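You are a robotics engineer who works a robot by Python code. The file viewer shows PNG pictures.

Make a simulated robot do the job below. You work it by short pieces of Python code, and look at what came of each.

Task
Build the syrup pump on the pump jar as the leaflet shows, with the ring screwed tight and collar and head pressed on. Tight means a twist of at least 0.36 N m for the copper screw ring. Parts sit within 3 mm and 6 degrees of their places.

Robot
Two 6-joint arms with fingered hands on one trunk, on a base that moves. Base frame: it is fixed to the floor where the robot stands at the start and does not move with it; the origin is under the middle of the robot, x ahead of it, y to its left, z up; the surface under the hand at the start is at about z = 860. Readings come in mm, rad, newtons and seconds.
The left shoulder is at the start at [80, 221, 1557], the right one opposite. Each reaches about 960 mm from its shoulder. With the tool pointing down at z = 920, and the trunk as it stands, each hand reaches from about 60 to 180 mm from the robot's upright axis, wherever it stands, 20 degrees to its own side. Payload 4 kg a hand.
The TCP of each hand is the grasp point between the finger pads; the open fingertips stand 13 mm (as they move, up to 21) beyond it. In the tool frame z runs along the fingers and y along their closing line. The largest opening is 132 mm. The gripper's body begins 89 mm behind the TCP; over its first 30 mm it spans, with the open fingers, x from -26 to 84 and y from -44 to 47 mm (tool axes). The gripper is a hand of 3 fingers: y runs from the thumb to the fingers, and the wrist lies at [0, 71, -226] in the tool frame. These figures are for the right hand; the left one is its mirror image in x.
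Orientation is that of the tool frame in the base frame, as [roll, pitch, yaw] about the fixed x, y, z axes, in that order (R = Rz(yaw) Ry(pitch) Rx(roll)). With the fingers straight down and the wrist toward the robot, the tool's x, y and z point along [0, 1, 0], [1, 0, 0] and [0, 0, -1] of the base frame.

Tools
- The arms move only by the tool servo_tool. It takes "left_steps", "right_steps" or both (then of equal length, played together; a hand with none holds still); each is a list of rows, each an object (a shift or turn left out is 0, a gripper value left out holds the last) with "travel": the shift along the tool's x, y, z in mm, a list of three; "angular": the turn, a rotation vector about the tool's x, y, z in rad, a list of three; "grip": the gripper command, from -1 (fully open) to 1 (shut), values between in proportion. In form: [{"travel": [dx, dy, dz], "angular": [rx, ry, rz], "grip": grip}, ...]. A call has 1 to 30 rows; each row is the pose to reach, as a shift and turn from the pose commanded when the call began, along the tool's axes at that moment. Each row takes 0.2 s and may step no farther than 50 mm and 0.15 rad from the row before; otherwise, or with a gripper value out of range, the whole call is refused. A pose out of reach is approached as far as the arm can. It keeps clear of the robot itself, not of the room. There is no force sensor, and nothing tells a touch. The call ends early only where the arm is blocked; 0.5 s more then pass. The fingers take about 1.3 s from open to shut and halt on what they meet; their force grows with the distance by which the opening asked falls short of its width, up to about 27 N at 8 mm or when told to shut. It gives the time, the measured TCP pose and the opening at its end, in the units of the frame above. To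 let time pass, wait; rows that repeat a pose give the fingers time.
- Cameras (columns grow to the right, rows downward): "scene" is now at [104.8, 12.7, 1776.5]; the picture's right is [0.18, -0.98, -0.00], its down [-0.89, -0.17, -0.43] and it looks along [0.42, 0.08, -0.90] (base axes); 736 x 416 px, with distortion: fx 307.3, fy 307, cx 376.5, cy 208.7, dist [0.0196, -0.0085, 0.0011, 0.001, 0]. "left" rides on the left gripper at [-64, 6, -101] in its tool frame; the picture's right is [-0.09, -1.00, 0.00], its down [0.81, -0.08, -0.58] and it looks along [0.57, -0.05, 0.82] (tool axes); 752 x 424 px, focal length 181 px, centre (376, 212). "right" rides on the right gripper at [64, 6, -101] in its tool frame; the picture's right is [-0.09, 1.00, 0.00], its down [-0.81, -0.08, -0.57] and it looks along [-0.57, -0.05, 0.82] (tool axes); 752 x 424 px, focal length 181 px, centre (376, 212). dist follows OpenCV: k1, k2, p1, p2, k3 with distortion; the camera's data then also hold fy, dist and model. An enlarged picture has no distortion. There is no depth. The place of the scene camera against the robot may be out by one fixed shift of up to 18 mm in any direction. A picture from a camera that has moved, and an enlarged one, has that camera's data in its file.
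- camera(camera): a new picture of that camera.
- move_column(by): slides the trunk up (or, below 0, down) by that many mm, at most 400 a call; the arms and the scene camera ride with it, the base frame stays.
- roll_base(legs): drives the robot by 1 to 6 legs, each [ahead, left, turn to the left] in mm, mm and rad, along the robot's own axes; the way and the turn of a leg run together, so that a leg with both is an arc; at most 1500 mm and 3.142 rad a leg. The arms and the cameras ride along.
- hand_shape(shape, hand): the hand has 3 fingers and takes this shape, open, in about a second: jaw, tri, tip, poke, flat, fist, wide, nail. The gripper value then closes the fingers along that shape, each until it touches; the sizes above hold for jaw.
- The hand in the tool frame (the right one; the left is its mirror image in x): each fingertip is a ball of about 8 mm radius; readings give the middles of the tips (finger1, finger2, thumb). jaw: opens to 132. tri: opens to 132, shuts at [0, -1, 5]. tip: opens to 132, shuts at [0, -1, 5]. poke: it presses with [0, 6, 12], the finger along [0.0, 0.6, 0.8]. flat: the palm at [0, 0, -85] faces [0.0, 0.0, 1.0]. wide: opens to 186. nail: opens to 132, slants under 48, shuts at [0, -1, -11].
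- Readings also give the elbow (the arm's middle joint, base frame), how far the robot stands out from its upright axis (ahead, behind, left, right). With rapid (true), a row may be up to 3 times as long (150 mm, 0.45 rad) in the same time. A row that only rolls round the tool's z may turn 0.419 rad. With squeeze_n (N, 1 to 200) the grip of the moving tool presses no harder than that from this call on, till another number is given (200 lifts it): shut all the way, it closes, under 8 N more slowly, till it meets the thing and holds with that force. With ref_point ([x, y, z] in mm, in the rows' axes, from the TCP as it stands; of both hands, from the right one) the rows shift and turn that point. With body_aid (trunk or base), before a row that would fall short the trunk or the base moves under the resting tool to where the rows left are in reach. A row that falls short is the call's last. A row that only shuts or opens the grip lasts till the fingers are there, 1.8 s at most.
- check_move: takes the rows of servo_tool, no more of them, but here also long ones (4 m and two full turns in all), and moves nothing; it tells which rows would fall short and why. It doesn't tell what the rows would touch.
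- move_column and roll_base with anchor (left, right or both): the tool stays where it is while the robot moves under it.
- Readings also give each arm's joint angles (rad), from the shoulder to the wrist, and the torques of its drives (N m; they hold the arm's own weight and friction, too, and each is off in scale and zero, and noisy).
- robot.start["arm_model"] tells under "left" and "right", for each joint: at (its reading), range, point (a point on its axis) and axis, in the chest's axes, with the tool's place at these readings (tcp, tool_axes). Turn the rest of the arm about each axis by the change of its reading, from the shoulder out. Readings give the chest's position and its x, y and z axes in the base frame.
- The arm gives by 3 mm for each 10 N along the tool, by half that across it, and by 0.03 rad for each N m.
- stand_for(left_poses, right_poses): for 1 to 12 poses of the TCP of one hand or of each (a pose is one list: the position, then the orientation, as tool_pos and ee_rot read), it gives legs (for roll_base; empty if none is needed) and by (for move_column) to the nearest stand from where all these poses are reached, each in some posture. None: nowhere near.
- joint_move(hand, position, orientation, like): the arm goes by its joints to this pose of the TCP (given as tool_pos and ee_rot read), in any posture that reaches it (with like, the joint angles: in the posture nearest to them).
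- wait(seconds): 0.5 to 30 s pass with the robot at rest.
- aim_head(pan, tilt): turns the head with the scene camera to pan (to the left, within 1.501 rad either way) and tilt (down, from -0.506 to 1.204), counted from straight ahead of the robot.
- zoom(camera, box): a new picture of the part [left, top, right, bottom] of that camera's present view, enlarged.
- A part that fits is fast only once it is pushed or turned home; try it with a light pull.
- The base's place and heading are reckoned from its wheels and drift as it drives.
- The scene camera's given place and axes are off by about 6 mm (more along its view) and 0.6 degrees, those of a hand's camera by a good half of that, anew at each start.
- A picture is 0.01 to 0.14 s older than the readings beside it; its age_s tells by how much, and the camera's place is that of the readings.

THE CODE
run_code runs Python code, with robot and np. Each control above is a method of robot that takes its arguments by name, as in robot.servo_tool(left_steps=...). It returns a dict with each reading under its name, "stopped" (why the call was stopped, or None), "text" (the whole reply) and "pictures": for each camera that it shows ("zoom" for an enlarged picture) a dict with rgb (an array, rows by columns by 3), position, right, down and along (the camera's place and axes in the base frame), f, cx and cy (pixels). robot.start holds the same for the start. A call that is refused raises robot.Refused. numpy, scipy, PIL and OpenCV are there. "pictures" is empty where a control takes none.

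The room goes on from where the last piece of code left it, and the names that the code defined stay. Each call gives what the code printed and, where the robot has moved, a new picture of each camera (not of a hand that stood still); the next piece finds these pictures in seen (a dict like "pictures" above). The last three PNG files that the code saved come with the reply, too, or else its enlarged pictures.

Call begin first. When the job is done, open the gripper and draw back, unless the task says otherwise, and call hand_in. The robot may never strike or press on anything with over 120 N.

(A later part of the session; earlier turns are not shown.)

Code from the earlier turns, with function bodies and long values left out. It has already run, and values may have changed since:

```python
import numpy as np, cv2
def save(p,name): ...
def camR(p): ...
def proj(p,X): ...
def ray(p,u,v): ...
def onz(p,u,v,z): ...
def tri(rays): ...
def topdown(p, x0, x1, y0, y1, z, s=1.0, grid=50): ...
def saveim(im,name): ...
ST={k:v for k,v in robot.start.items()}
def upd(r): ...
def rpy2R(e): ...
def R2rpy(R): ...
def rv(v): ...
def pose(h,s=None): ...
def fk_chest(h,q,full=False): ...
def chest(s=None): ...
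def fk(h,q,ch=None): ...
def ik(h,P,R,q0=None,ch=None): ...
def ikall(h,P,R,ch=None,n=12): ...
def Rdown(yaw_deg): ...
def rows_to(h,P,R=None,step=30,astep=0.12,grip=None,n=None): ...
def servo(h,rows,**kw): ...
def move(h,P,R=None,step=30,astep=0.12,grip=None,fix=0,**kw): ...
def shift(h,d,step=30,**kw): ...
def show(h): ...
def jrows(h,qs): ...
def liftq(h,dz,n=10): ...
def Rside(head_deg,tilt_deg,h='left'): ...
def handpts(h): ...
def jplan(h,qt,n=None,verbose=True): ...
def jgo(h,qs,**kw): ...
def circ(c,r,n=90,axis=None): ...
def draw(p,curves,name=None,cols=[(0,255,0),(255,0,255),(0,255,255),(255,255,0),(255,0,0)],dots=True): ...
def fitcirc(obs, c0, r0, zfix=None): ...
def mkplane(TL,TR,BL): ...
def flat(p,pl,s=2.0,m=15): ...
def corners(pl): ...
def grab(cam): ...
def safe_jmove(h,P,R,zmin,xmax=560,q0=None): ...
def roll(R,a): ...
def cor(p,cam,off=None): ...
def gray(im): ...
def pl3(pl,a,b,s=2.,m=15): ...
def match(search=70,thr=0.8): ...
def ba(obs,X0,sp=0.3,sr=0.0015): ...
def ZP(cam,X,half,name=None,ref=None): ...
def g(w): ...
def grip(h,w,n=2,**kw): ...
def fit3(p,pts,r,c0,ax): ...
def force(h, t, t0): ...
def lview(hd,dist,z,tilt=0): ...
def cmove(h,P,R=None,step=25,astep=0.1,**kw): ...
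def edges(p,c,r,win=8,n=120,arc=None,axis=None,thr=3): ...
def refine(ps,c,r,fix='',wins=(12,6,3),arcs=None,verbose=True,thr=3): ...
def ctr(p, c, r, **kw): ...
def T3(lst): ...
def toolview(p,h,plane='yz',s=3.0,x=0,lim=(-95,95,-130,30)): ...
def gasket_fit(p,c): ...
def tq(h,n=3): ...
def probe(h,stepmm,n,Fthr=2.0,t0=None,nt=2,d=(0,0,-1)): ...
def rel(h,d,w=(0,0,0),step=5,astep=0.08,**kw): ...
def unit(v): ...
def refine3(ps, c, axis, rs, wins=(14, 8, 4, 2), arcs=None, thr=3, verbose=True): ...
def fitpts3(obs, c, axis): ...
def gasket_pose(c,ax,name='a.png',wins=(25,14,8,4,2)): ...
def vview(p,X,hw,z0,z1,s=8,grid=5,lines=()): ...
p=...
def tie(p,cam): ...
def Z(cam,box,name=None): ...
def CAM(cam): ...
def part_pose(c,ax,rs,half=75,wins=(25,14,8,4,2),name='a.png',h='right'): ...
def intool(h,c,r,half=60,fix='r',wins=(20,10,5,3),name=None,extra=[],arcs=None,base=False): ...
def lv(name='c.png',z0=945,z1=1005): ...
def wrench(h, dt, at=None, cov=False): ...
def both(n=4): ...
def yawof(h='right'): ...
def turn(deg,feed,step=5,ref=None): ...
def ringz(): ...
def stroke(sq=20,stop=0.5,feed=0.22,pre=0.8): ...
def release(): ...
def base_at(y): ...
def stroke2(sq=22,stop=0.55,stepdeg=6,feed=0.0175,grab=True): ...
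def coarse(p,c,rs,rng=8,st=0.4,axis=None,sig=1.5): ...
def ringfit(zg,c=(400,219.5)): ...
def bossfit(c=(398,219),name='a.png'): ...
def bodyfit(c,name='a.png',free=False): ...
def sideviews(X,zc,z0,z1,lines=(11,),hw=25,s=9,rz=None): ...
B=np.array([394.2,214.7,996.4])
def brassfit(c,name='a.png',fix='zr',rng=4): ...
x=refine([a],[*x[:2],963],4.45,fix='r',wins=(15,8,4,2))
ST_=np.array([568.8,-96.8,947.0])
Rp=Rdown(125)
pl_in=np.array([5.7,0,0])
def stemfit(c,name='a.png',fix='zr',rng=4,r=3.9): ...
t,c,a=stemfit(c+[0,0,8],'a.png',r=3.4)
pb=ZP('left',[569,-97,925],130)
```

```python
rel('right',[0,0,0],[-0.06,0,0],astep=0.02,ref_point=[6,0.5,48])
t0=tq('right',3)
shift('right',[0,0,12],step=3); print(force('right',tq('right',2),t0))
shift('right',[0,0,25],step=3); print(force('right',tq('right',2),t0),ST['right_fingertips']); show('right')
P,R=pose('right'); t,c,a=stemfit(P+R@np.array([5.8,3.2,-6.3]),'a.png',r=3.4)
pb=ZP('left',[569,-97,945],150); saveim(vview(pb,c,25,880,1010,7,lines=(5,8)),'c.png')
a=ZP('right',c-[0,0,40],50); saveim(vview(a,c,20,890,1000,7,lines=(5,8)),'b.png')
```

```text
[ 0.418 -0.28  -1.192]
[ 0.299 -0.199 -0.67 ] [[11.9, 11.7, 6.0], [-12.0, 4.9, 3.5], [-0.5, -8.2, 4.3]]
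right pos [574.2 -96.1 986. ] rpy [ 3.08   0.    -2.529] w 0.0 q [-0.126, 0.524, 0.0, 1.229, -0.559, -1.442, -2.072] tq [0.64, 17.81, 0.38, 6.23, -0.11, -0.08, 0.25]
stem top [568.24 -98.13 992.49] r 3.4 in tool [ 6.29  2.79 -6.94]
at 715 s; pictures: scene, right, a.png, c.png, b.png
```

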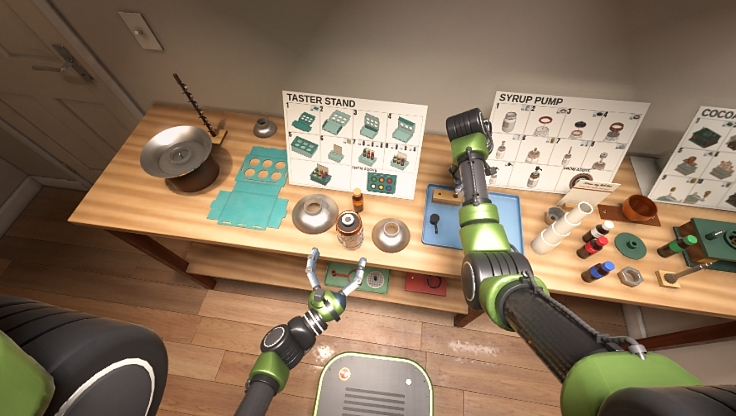

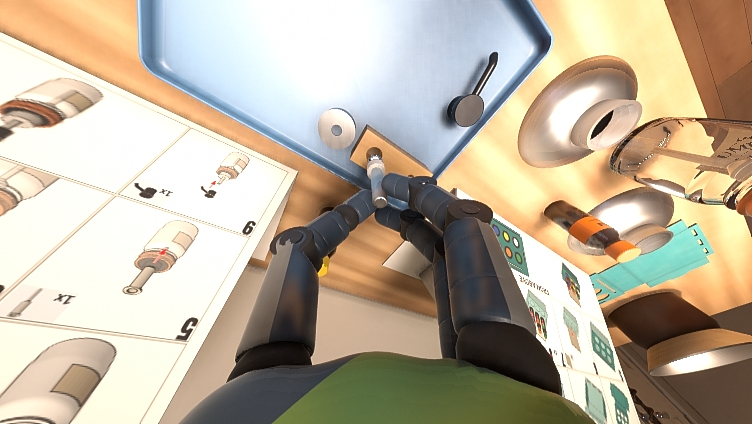

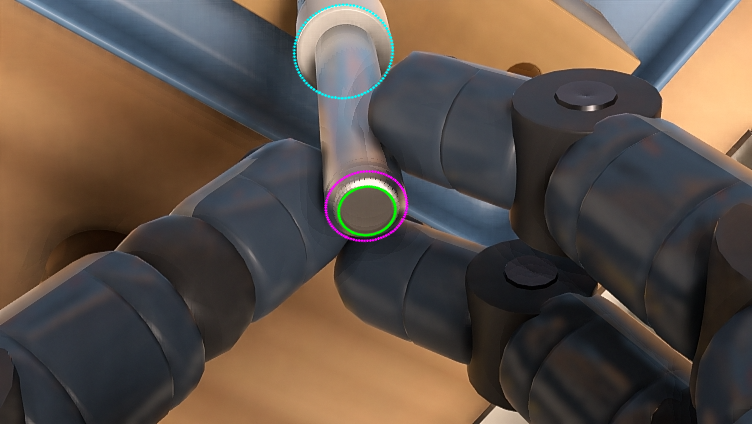

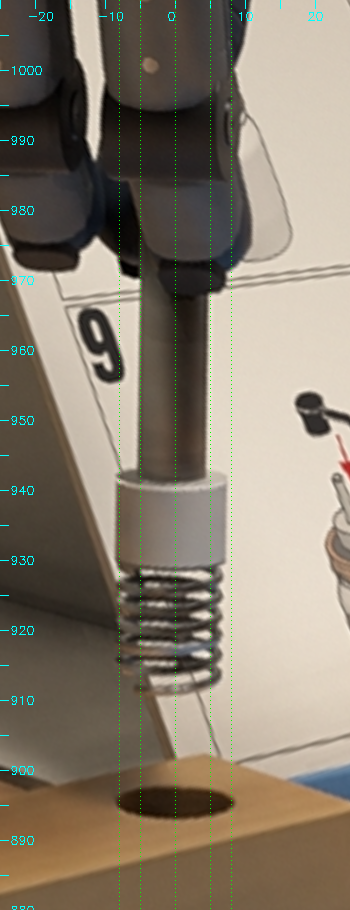

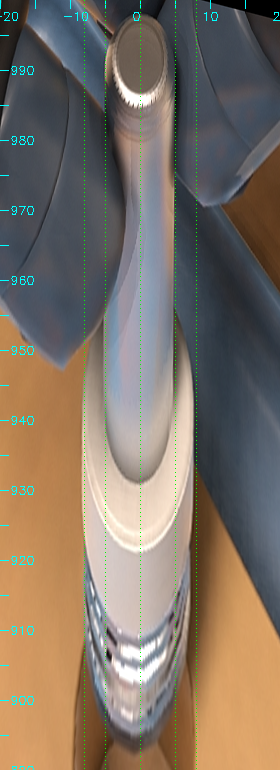

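```python
pl_in=np.array([5.9,2.8,-6.5])
Rt=lambda y: Rdown(y)@rv([-0.06,0,0])
cmove('right',[540,-80,1050],Rt(130),step=12,astep=0.06)
cmove('right',[450,90,1100],Rt(160),step=18,astep=0.06)
B[:2]=[394.4,214.0]
Rj=Rt(172); Pj=np.r_[B[:2],999.4+80.5+6]-Rj@pl_in
cmove('right',Pj+[0,0,12],Rj,step=15,astep=0.06); cmove('right',Pj,Rj,step=5); show('right'); print(ST['right_fingertips'])
sideviews(B,1030,985,1075,lines=(5,8),s=8)
a=ZP('right',[*B[:2],1025],50); saveim(vview(a,B,22,950,1090,7,lines=(5,8,15.5)),'b.png'); save(a,'a.png')
```

```text
right pos [ 398.1  218.1 1079.4] rpy [ 3.08  -0.001 -1.702] w 0.0 q [-0.766, 0.41, 0.0, 1.698, -0.487, -1.663, -2.402] tq [0.62, 14.72, 0.48, 5.79, -0.07, 0.1, 0.33]
[[11.9, 11.7, 6.0], [-12.0, 4.9, 3.5], [-0.5, -8.2, 4.3]]
at 724 s; pictures: scene, right, c.png, b.png, a.png
```

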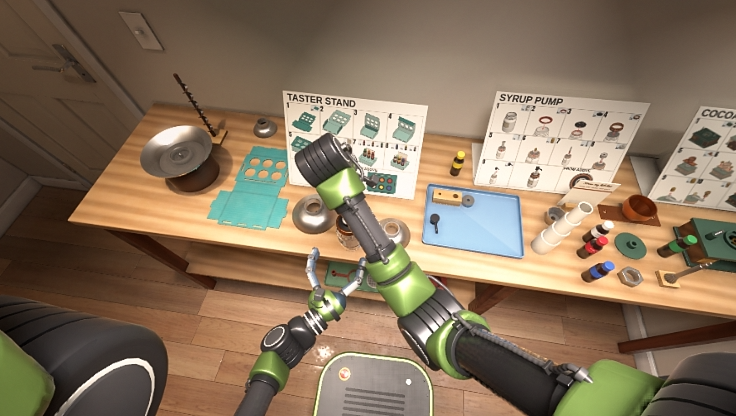

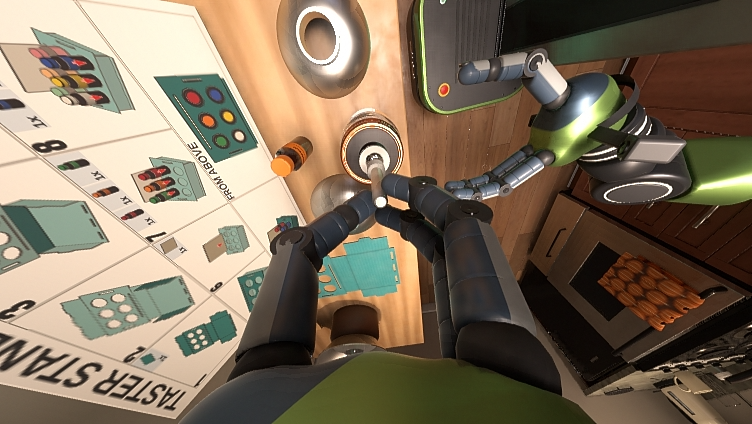

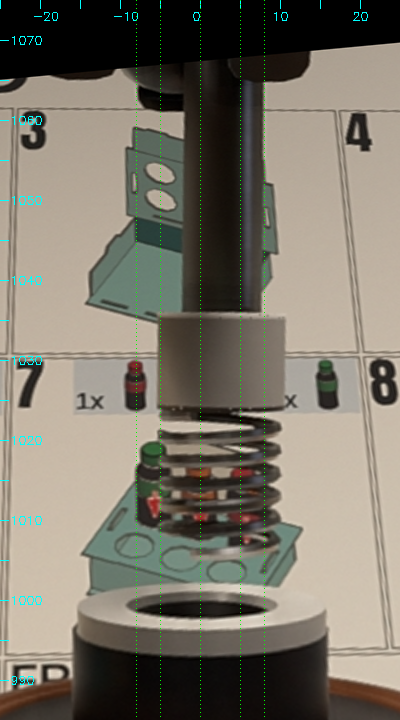

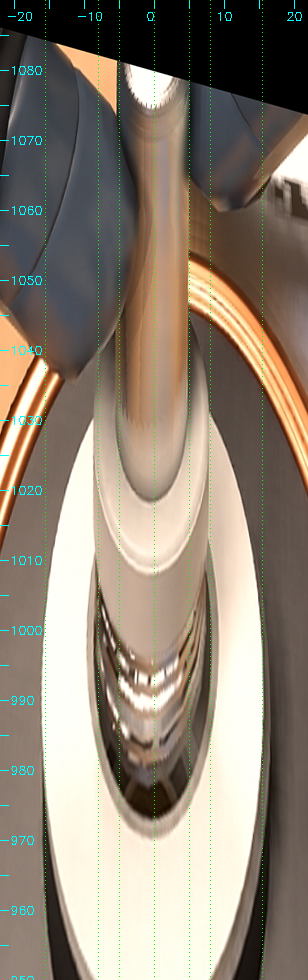

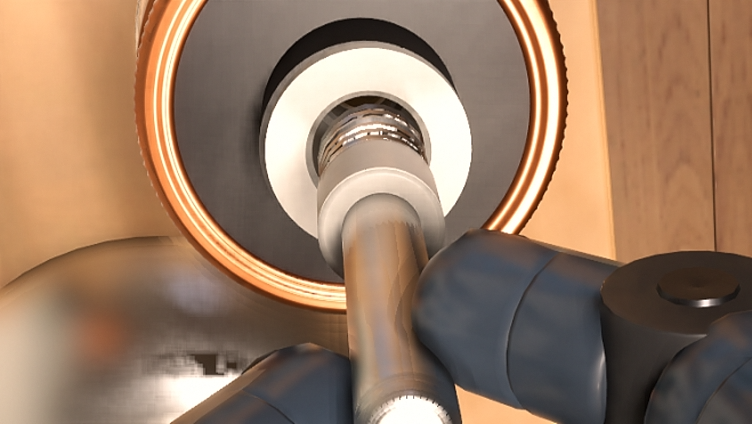

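```python
shift('right',[0.5,2.3,-4],step=2)
sideviews(B,1020,985,1045,lines=(5,8),s=11,hw=20)
a=ZP('right',[*B[:2],1020],50); saveim(vview(a,B,22,950,1060,8,lines=(5,8,15.5)),'b.png')
```

```text
at 725 s; pictures: scene, right, c.png, b.png
```

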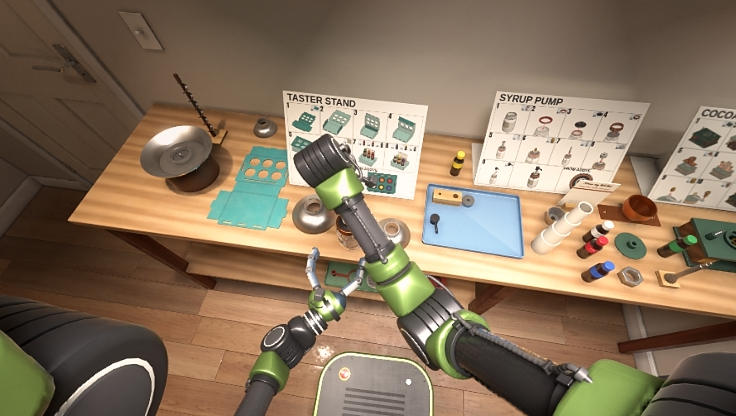

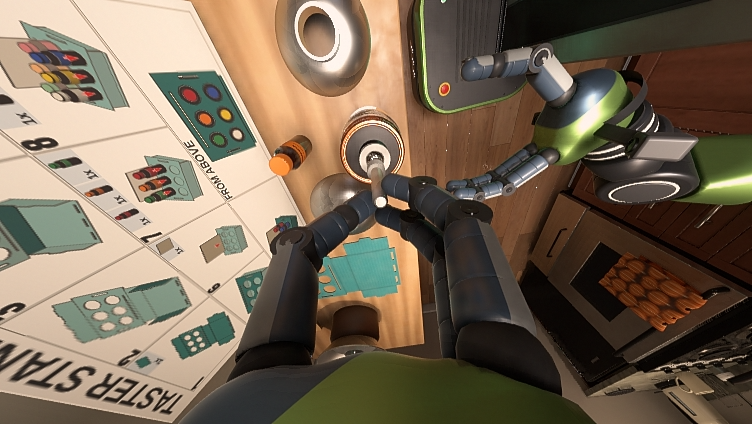

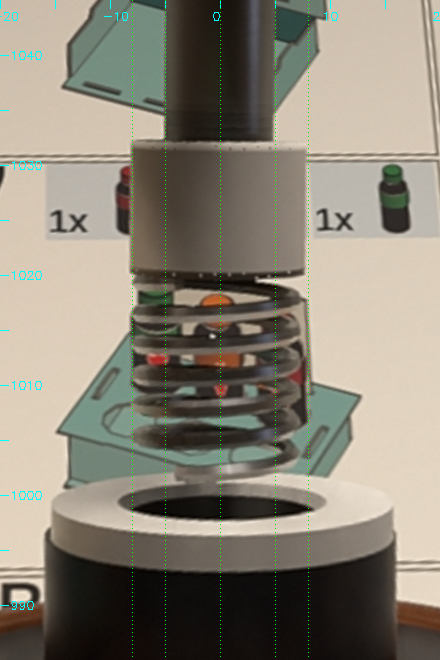

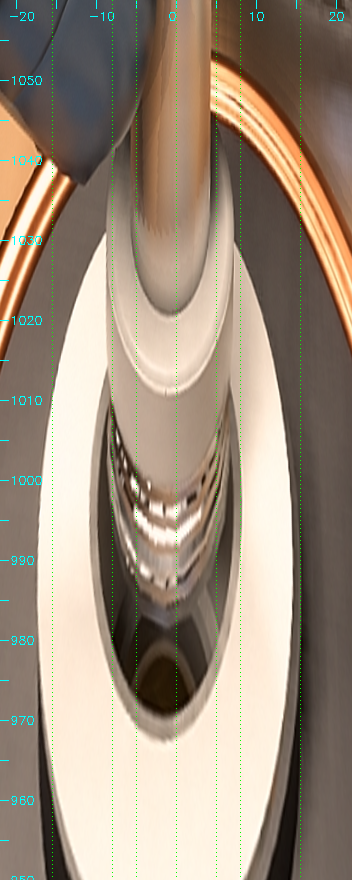

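```python
shift('right',[-0.4,-0.5,-1],step=2)
print(probe('right',3.0,6,1.5))
sideviews(B,1020,985,1045,lines=(5,8),s=11,hw=20)
a=ZP('right',[*B[:2],1020],50); saveim(vview(a,B,22,950,1060,8,lines=(5,8,15.5)),'b.png')
```

```text
3.0 [398.2, 220.1, 1071.5] [-0.  -0.3  0.5]
  6.0 [397.1, 220.4, 1069.0] [-0.3 -0.1  0.1]
  9.0 [397.1, 218.2, 1065.3] [-0.3 -0.3  0.4]
  12.0 [397.6, 219.3, 1062.1] [-0.3 -0.3  0.7]
  15.0 [397.2, 220.1, 1059.8] [-0.1 -0.3 -0.5]
  18.0 [396.7, 220.5, 1056.7] [-0.  -0.   0.6]
(None, array([-0.017, -0.043,  0.628]))
at 733 s; pictures: scene, right, c.png, b.png
```

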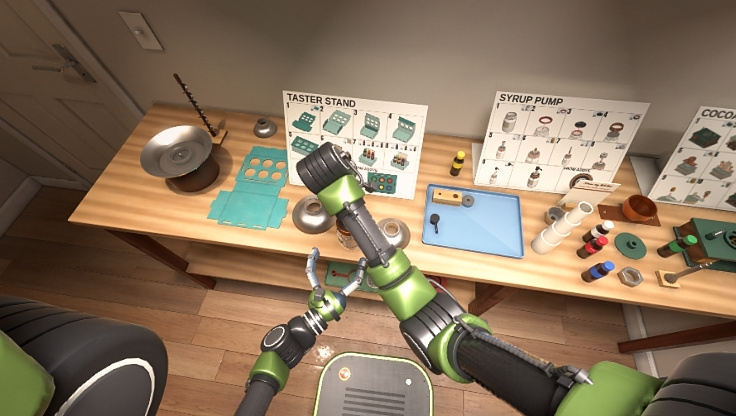

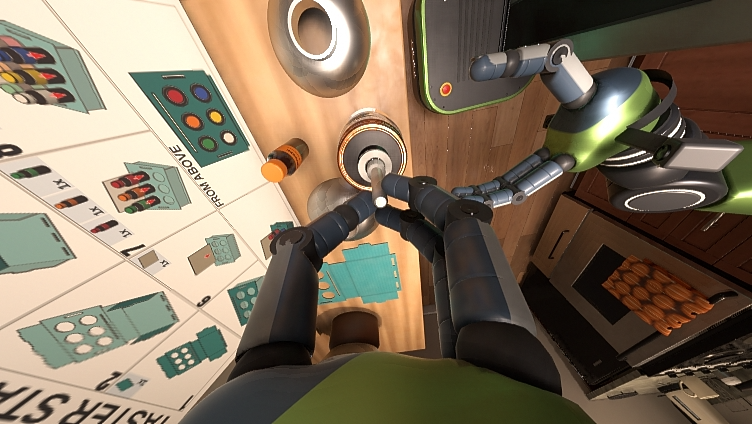

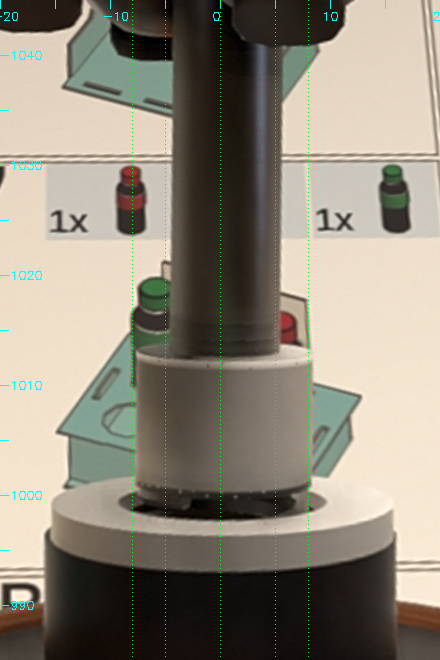

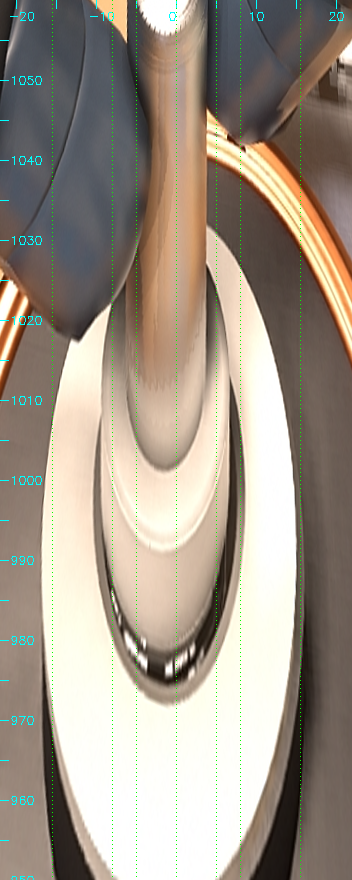

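```python
shift('right',[0.3,0,0],step=2)
print(probe('right',2.0,14,1.5))
sideviews(B,1020,985,1060,lines=(5,8),s=9,hw=20)
P,R=pose('right'); t,c,a=stemfit(P+R@pl_in,'a.png',r=3.4)
```

```text
2.0 [397.1, 220.2, 1052.8] [-0.3 -0.3  0.9]
  4.0 [396.2, 220.7, 1052.1] [ 0.2  0.  -0.5]
  6.0 [396.8, 220.7, 1050.3] [ 0.1 -0.1 -0.1]
  8.0 [396.1, 220.2, 1047.4] [-0.3 -0.1  0.7]
  10.0 [396.9, 219.0, 1046.6] [-0.3 -0.5  0.3]
  12.0 [396.5, 219.9, 1043.6] [-0.2  0.  -0. ]
  14.0 [397.0, 218.7, 1042.2] [-0.1 -0.1 -0.1]
  16.0 [397.4, 219.8, 1040.3] [-0.4 -0.2  0.6]
  18.0 [398.1, 220.3, 1037.6] [-0.3 -0.2  0.3]
  20.0 [397.2, 220.3, 1037.1] [-0.1 -0.2  2.4]
(20.0, array([-0.103, -0.197,  2.372]))
stem top [ 393.86  214.06 1043.78] r 3.4 in tool [ 5.99  3.11 -6.21]
at 746 s; pictures: scene, right, c.png, a.png
```

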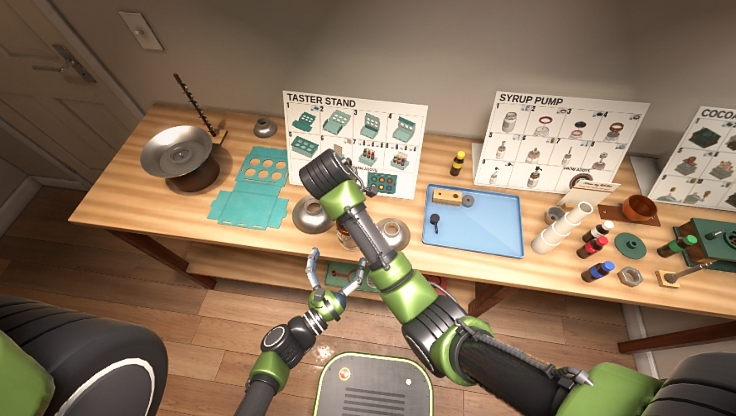

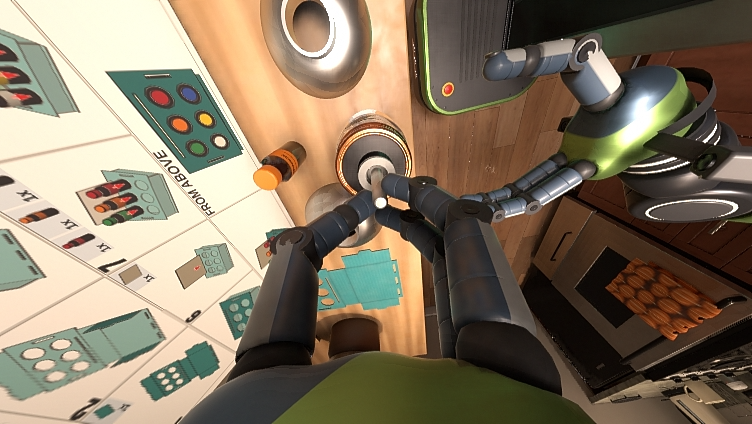

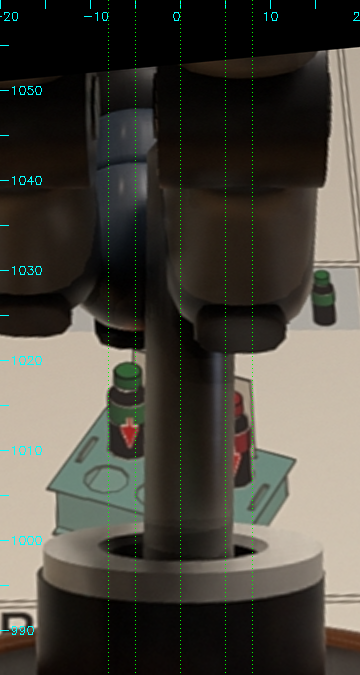

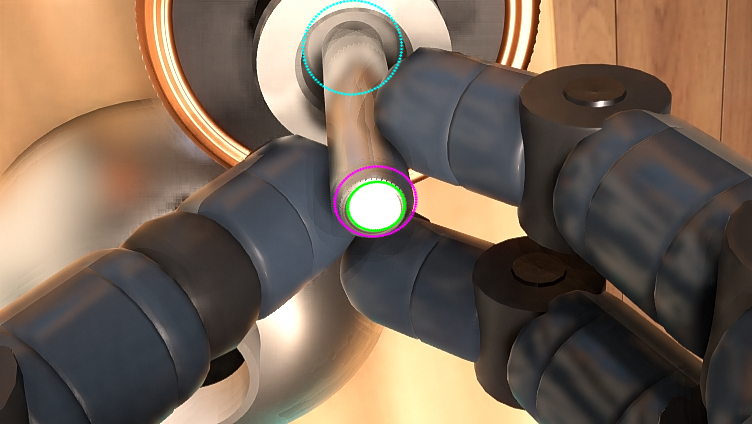

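```python
shift('right',[0,0,1.2],step=2)
servo('right',[{'grip':g(w)} for w in (4,8,12,16,22,26,26)]); print(ST['right_gripper_width'])
shift('right',[0,0,35],step=5); grip('right',50)
cmove('right',[394.4,214,1075],Rdown(170),step=8)
sideviews(B,1020,985,1060,lines=(5,8),s=9,hw=20)
t,c,a=stemfit(np.r_[B[:2],1044],'a.png',r=3.4); STEM=c.copy()
pb=ZP('left',[569,-142,875],100); saveim(vview(pb,[568.8,-142],35,855,900,10,lines=(19,)),'b.png')
```

```text
23.5
right width 47.8 tips [[12.1, 32.5, 5.3], [-12.5, 33.9, 4.5], [0.2, -33.1, 5.2]]
stem top [ 393.13  213.95 1044.  ] r 3.4 in tool [-1.49  0.52 31.83]
at 753 s; pictures: scene, right, c.png, a.png, b.png
```

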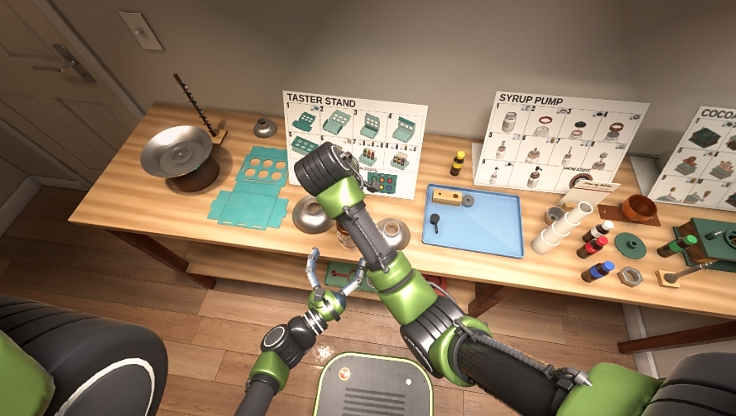

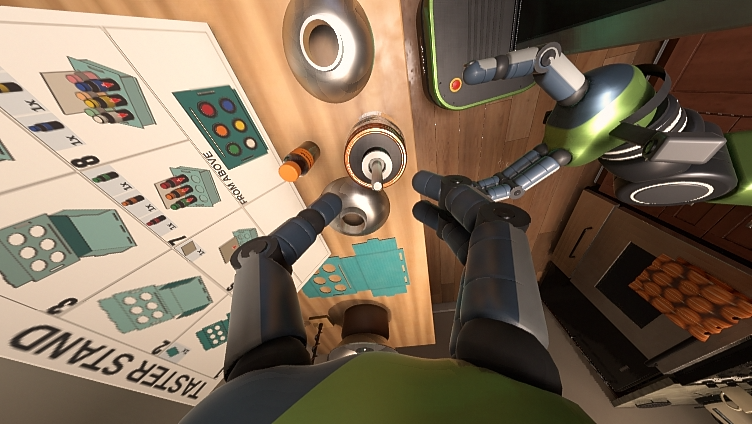

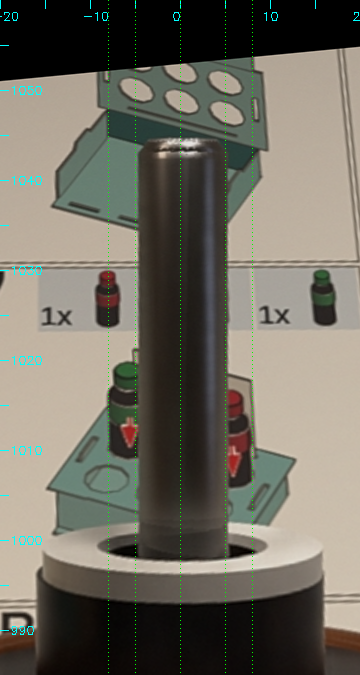

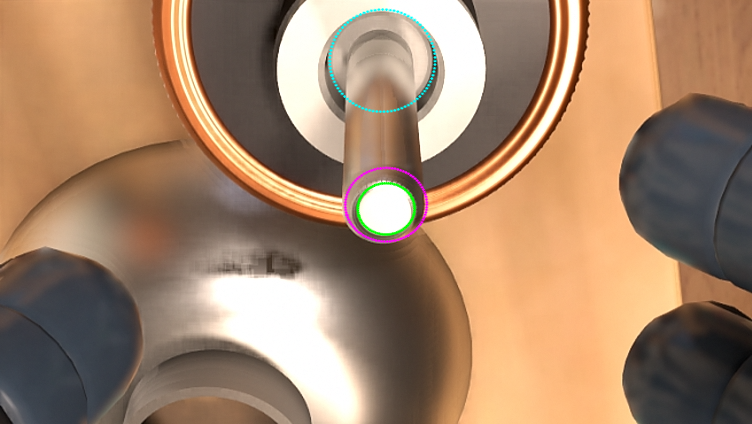

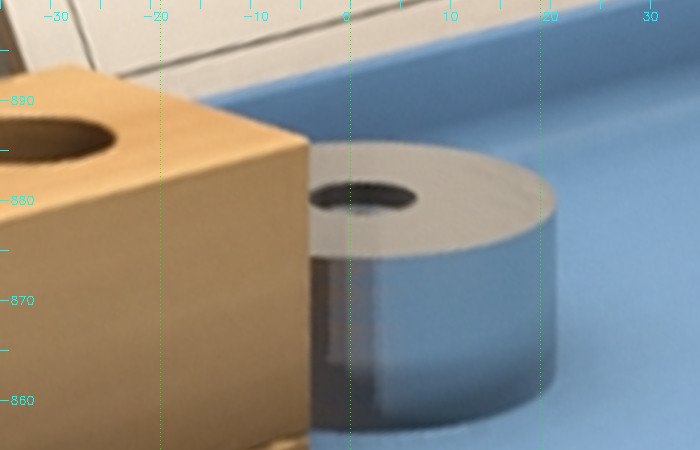

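```python
for yaw in (160,165,170,175): print(yaw,ik('right',np.array([568,-142,881.]),Rdown(yaw),np.array([0,.5,0,1,-.3,-.9,-2.6])),ik('right',np.array([568,-142,980.]),Rdown(yaw),np.array([0,.5,0,1,-.3,-.9,-2.6]))[0][6])
grip('right',46)
cmove('right',[470,60,1075],Rdown(160),step=25)
cmove('right',[560,-140,970],Rdown(162),step=25)
Rc=Rdown(166); CC=np.array([568,-142.5,880.3]); col_in=np.array([-2.5,0.8,0])
cmove('right',np.r_[CC[:2],918]-Rc@col_in,Rc,step=10); show('right')
a=ZP('right',CC,70); c1=coarse(a,CC,[(19.2,0),(5.4,0)],rng=5); x=refine([a],c1,19.2,fix='z',wins=(4,2)); x2=refine([a],c1,5.4,fix='z',wins=(4,2)); CC=x[:3]
t=a['R'].T@(CC-a['P']); print(t)
def tipcirc(P,R,dz=0):
    return [circ(P+R@np.array(f)-[0,0,dz],8.5) for f in ST['right_fingertips']]
draw(a,[circ(CC,x[3]),circ(CC,x2[3])]+tipcirc(a['P'],a['R'],918-895-4.5),'a.png');
```

```text
160 (array([-0.003,  0.412,  0.   ,  1.088, -0.297, -0.857, -2.669]), np.float64(5.047358953077395e-05)) -2.7625789956653626
165 (array([ 0.008,  0.405,  0.   ,  1.098, -0.218, -0.835, -2.797]), np.float64(0.000112848761294139)) -2.8669302955961142
170 (array([ 0.02 ,  0.401,  0.   ,  1.104, -0.135, -0.819, -2.93 ]), np.float64(2.0721387594626254e-06)) -2.9732659810228745
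175 (array([ 0.032,  0.4  ,  0.   ,  1.107, -0.049, -0.812, -3.002]), np.float64(0.06577136300904768)) -3.00197
right width 44.5 tips [[12.1, 32.5, 5.3], [-11.6, 31.3, 5.1], [0.1, -32.1, 4.9]]
right pos [ 569.1 -144.6  918. ] rpy [ 3.139 -0.002 -1.81 ] w 44.4 q [0.014, 0.382, 0.0, 1.25, -0.18, -0.956, -2.866] tq [0.99, 14.38, 0.19, 7.7, 0.28, 0.29, 0.29]
  c [ 568.04 -141.54  880.3 ] r 19.51 n [119] med 0.024
  c [ 568.03 -141.53  880.3 ] r 5.56 n [120] med 0.033
[-3.392  1.524 38.326]
at 759 s; pictures: scene, right, a.png
```

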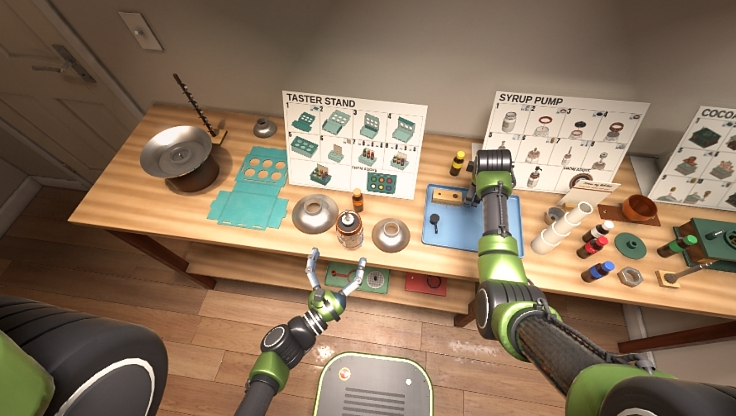

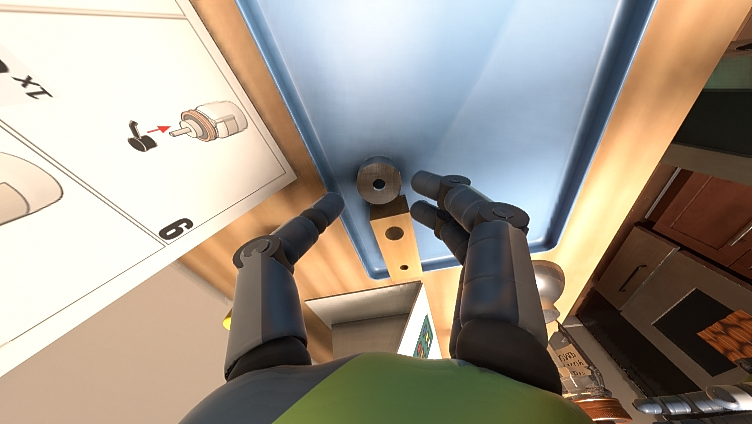

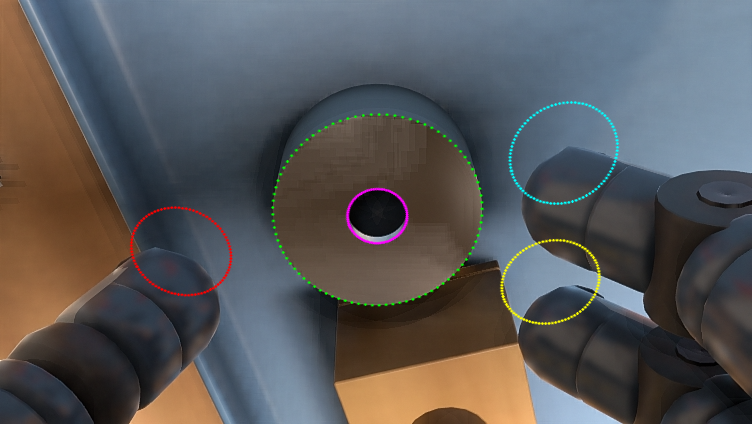

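```python
COL=[(19.5,0),(5.56,0)]
rel('right',[-0.6,0.6,0]); t0=tq('right',3); rel('right',[0,0,25],step=4); print(force('right',tq('right',2),t0))
t0=tq('right',3); rel('right',[0,0,12.6],step=3); print(force('right',tq('right',2),t0)); show('right')
c,ax=part_pose(CC,np.array([0,0,1.]),COL,wins=(14,8,4,2),half=60,name='b.png')
```

```text
[-0.962  0.05   1.315]
[-0.489  0.12   0.486]
right pos [ 565.7 -143.3  880. ] rpy [ 3.14  -0.002 -1.81 ] w 44.4 q [0.01, 0.387, 0.0, 1.133, -0.199, -0.846, -2.834] tq [0.16, 14.95, 0.66, 7.12, 0.14, 0.18, 0.28]
  c [ 567.33 -141.99  879.52] axis [-0.001 -0.     1.   ] tilt 0.0 med 0.038
  in tool [-2.26 -0.57  1.51] [ 0.004  0.002 -1.   ]
at 766 s; pictures: scene, right, b.png
```

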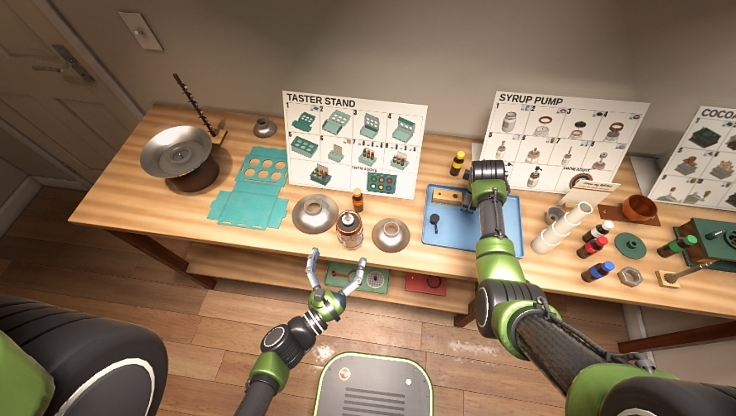

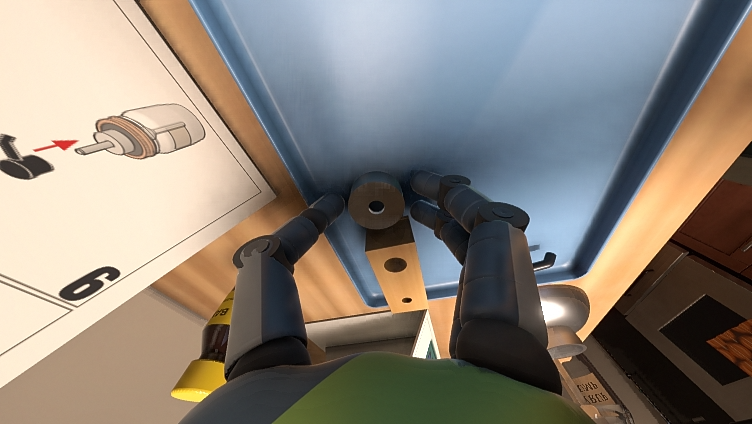

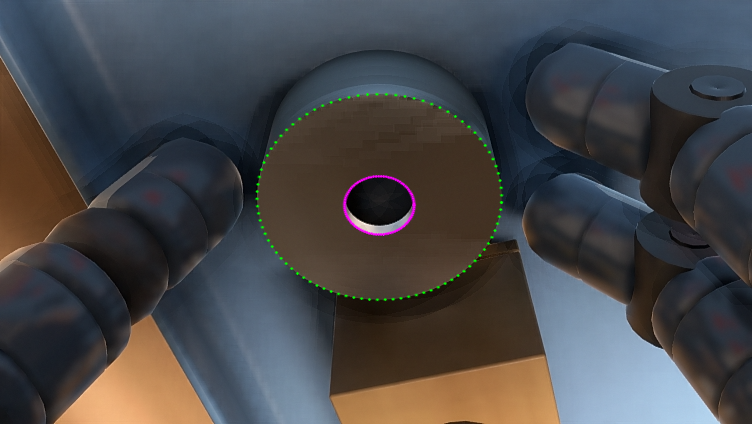

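```python
rel('right',[0,-1.3,0.9])
grip('right',0,n=3,squeeze_n=6)
c,ax=part_pose(c,ax,COL,wins=(14,8,4,2),half=60,name='b.png')
shift('right',[0,-3,12],step=3); shift('right',[0,-5,30],step=6); print(ST['right_gripper_width'],ST['right_fingertips'])
P,R=pose('right'); c,ax=part_pose(P+R@part_pose.t,ax,COL,wins=(14,8,4,2),half=60); col_in=part_pose.t; col_ax=part_pose.ax
```

```text
right width 30.0 tips [[11.4, 24.7, 5.8], [-12.3, 26.3, 6.5], [-0.7, -23.4, 4.1]]
  c [ 565.94 -141.52  880.98] axis [-0.018  0.023  1.   ] tilt 1.7 med 0.006
  in tool [-1.97  2.23  0.57] [-0.015  0.024 -1.   ]
30.1 [[12.0, 23.2, 5.0], [-12.8, 24.3, 5.1], [-0.7, -23.4, 4.1]]
  c [ 567.06 -150.6   922.22] axis [-0.01   0.025  1.   ] tilt 1.5 med 0.038
  in tool [-1.91  1.94  0.48] [-0.019  0.017 -1.   ]
at 771 s; pictures: scene, right, b.png, a.png
```

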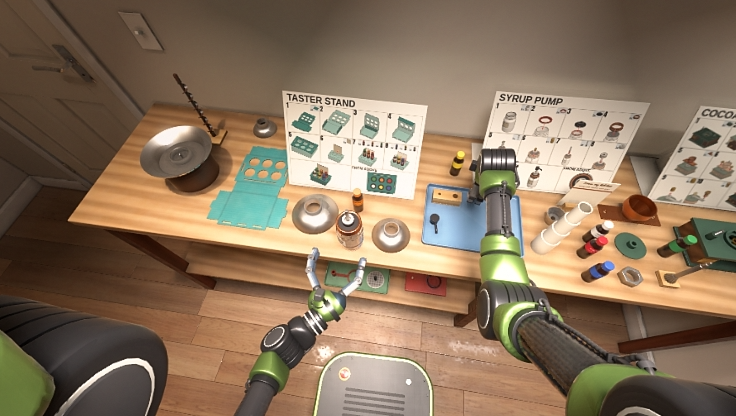

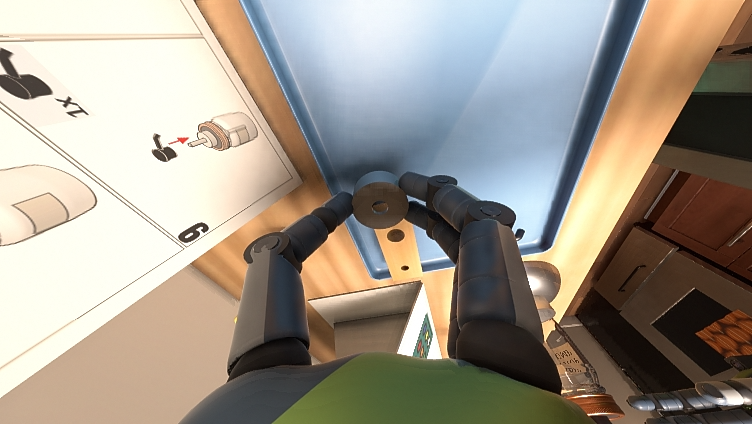

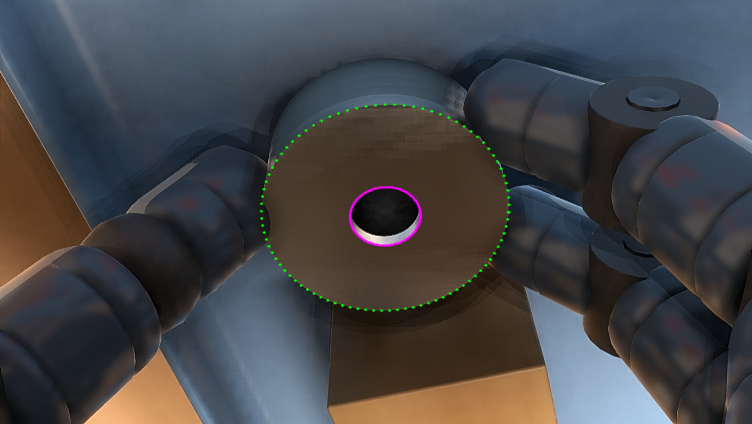

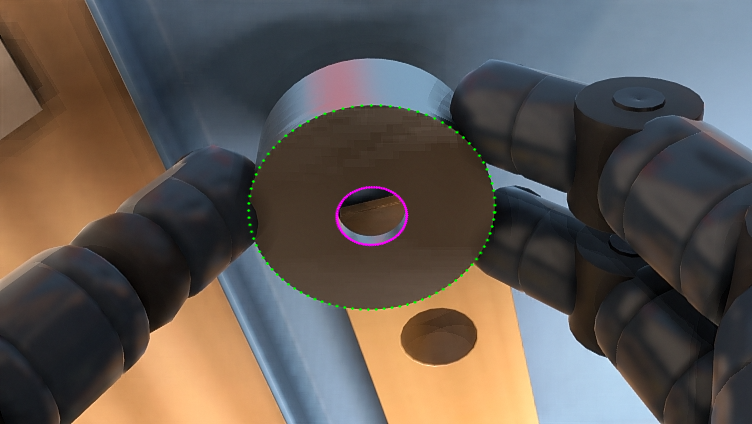

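```python
def levelR(yaw,ax_in):
    R=Rdown(yaw); a=R@ax_in; return rv(np.cross(a,[0,0,1.]))@R
Rj=levelR(170,col_in*0+col_ax)
cmove('right',[540,-130,1000],Rdown(160),step=15)
cmove('right',[450,80,1090],Rdown(165),step=22)
Pj=np.r_[B[:2],1044.5+18+8]-Rj@col_in
cmove('right',Pj+[0,0,15],Rj,step=18); cmove('right',Pj,Rj,step=5); show('right')
P,R=pose('right'); c,ax=part_pose(P+R@col_in,np.array([0,0,1.]),COL,wins=(14,8,4,2),half=60); col_in=part_pose.t
sideviews(B,1045,1015,1085,lines=(5,19.5),s=9,hw=28)
a=ZP('right',[*B[:2],1025],65); saveim(vview(a,B,40,930,1090,5,lines=(5,20.5)),'b.png')
c1=coarse(a,[*B[:2],982.4],[(28.8,0),(35.2,-2),(15.3,17)],rng=4,st=0.3); print('jar',c1,'collar',c); draw(a,[circ(c1,28.8),circ(c1+[0,0,17],15.3),circ(c,19.5,axis=ax)],'a.png');
```

```text
right pos [ 394.7  213.1 1073.4] rpy [ 3.118  0.015 -1.747] w 30.1 q [-0.775, 0.374, 0.0, 1.723, -0.527, -1.639, -2.346] tq [0.37, 13.93, 0.74, 6.1, -0.01, 0.12, 0.33]
  c [ 393.95  214.25 1072.32] axis [0.005 0.002 1.   ] tilt 0.3 med 0.001
  in tool [-1.92  1.88  0.43] [-0.017  0.018 -1.   ]
jar [393.7 213.6 982.4] collar [ 393.949  214.251 1072.319]
at 780 s; pictures: scene, right, c.png, b.png, a.png
```

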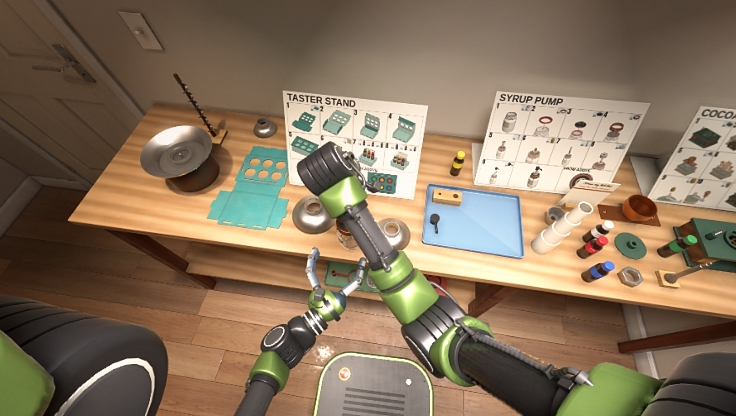

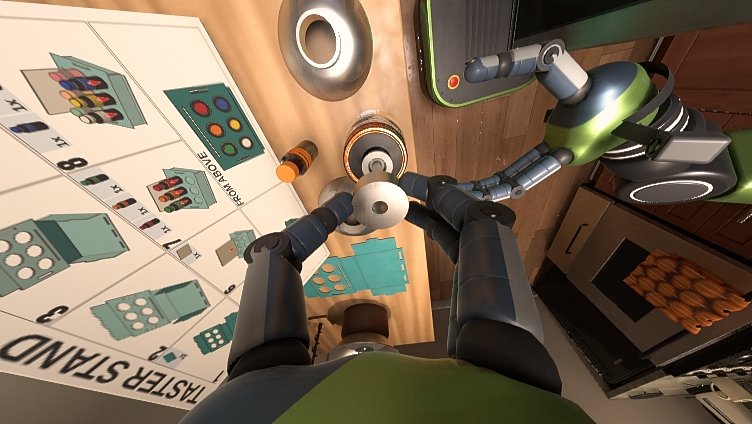

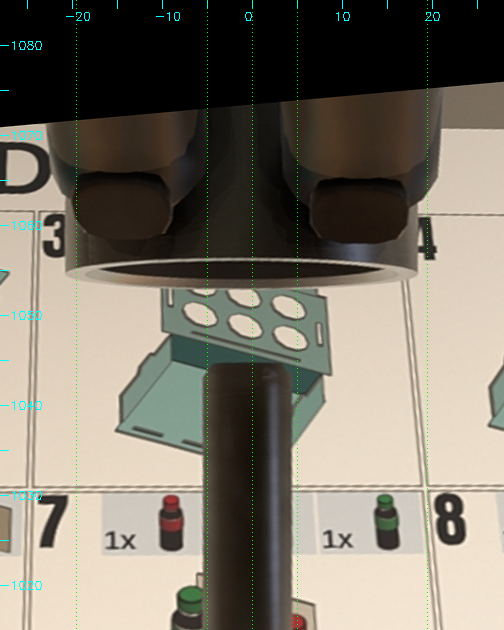

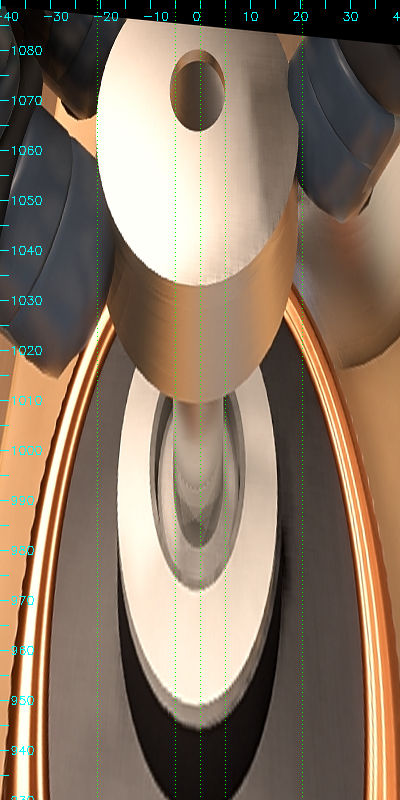

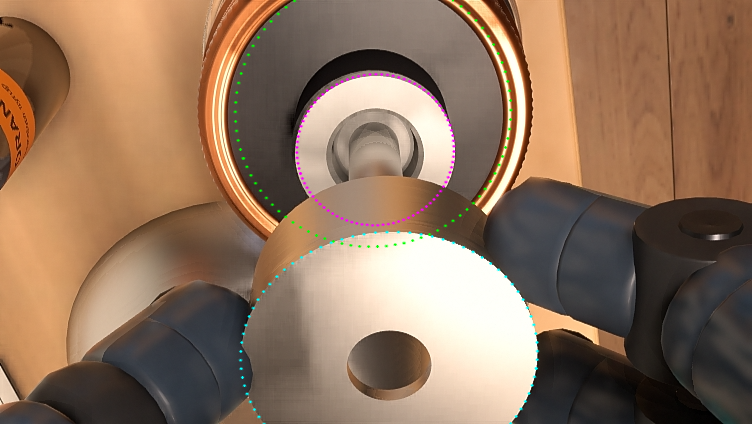

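```python
show('right'); show('left')
import inspect
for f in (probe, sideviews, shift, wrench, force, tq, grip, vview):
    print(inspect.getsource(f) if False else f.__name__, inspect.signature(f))
sideviews(B,1040,990,1090,[1044.5,1054.5,1072],30,6)
p=CAM('right'); saveim(p['rgb'],'r.png')
```

```text
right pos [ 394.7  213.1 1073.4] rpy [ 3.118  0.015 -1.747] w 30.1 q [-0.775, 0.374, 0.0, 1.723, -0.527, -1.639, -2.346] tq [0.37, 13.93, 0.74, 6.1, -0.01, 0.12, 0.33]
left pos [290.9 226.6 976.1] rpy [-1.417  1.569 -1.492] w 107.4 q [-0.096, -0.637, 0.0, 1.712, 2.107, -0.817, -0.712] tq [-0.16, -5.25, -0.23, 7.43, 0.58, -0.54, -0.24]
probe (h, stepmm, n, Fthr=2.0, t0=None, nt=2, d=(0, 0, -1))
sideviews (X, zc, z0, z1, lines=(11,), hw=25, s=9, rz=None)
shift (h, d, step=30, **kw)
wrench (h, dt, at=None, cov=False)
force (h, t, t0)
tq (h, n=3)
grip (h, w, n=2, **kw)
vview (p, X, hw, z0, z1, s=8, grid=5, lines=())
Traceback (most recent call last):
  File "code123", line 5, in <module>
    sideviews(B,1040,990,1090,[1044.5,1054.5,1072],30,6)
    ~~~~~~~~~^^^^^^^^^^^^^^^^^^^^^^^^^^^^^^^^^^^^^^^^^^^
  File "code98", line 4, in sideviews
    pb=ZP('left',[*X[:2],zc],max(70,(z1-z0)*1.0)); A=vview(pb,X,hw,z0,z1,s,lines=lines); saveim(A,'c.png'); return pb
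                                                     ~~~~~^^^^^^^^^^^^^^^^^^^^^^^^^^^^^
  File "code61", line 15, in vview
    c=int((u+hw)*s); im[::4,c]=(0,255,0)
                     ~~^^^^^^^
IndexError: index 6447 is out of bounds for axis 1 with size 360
at 780 s; pictures: 1540_zoom.png
```

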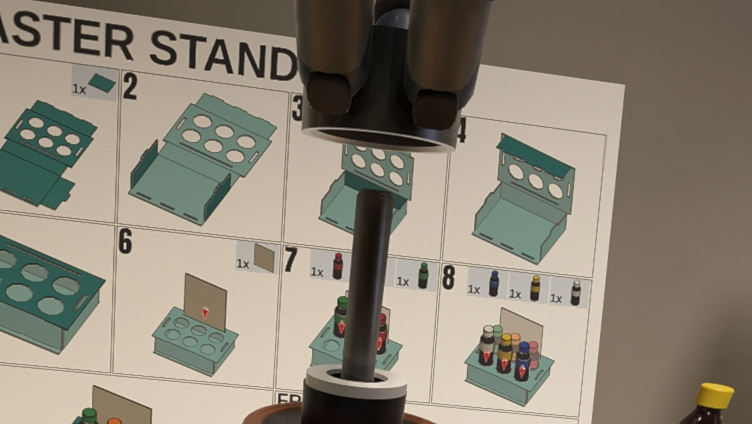

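```python
shift('right',[-0.1,-0.6,-9],step=5)
shift('right',[0,0,-9],step=5)
show('right')
sideviews(B,1035,990,1080,(4.9,19.5),30,6)
P,R=pose('right')
c=P+R@np.array(col_in); print(c)
p=ZP('right',c,35,'r.png')
```

```text
right pos [ 396.5  213.  1053.8] rpy [ 3.118  0.015 -1.747] w 30.1 q [-0.773, 0.354, 0.0, 1.696, -0.525, -1.599, -2.325] tq [0.5, 13.99, 0.27, 6.55, -0.14, 0.21, 0.33]
[ 394.976  215.23  1053.442]
at 782 s; pictures: scene, right, c.png, r.png
```

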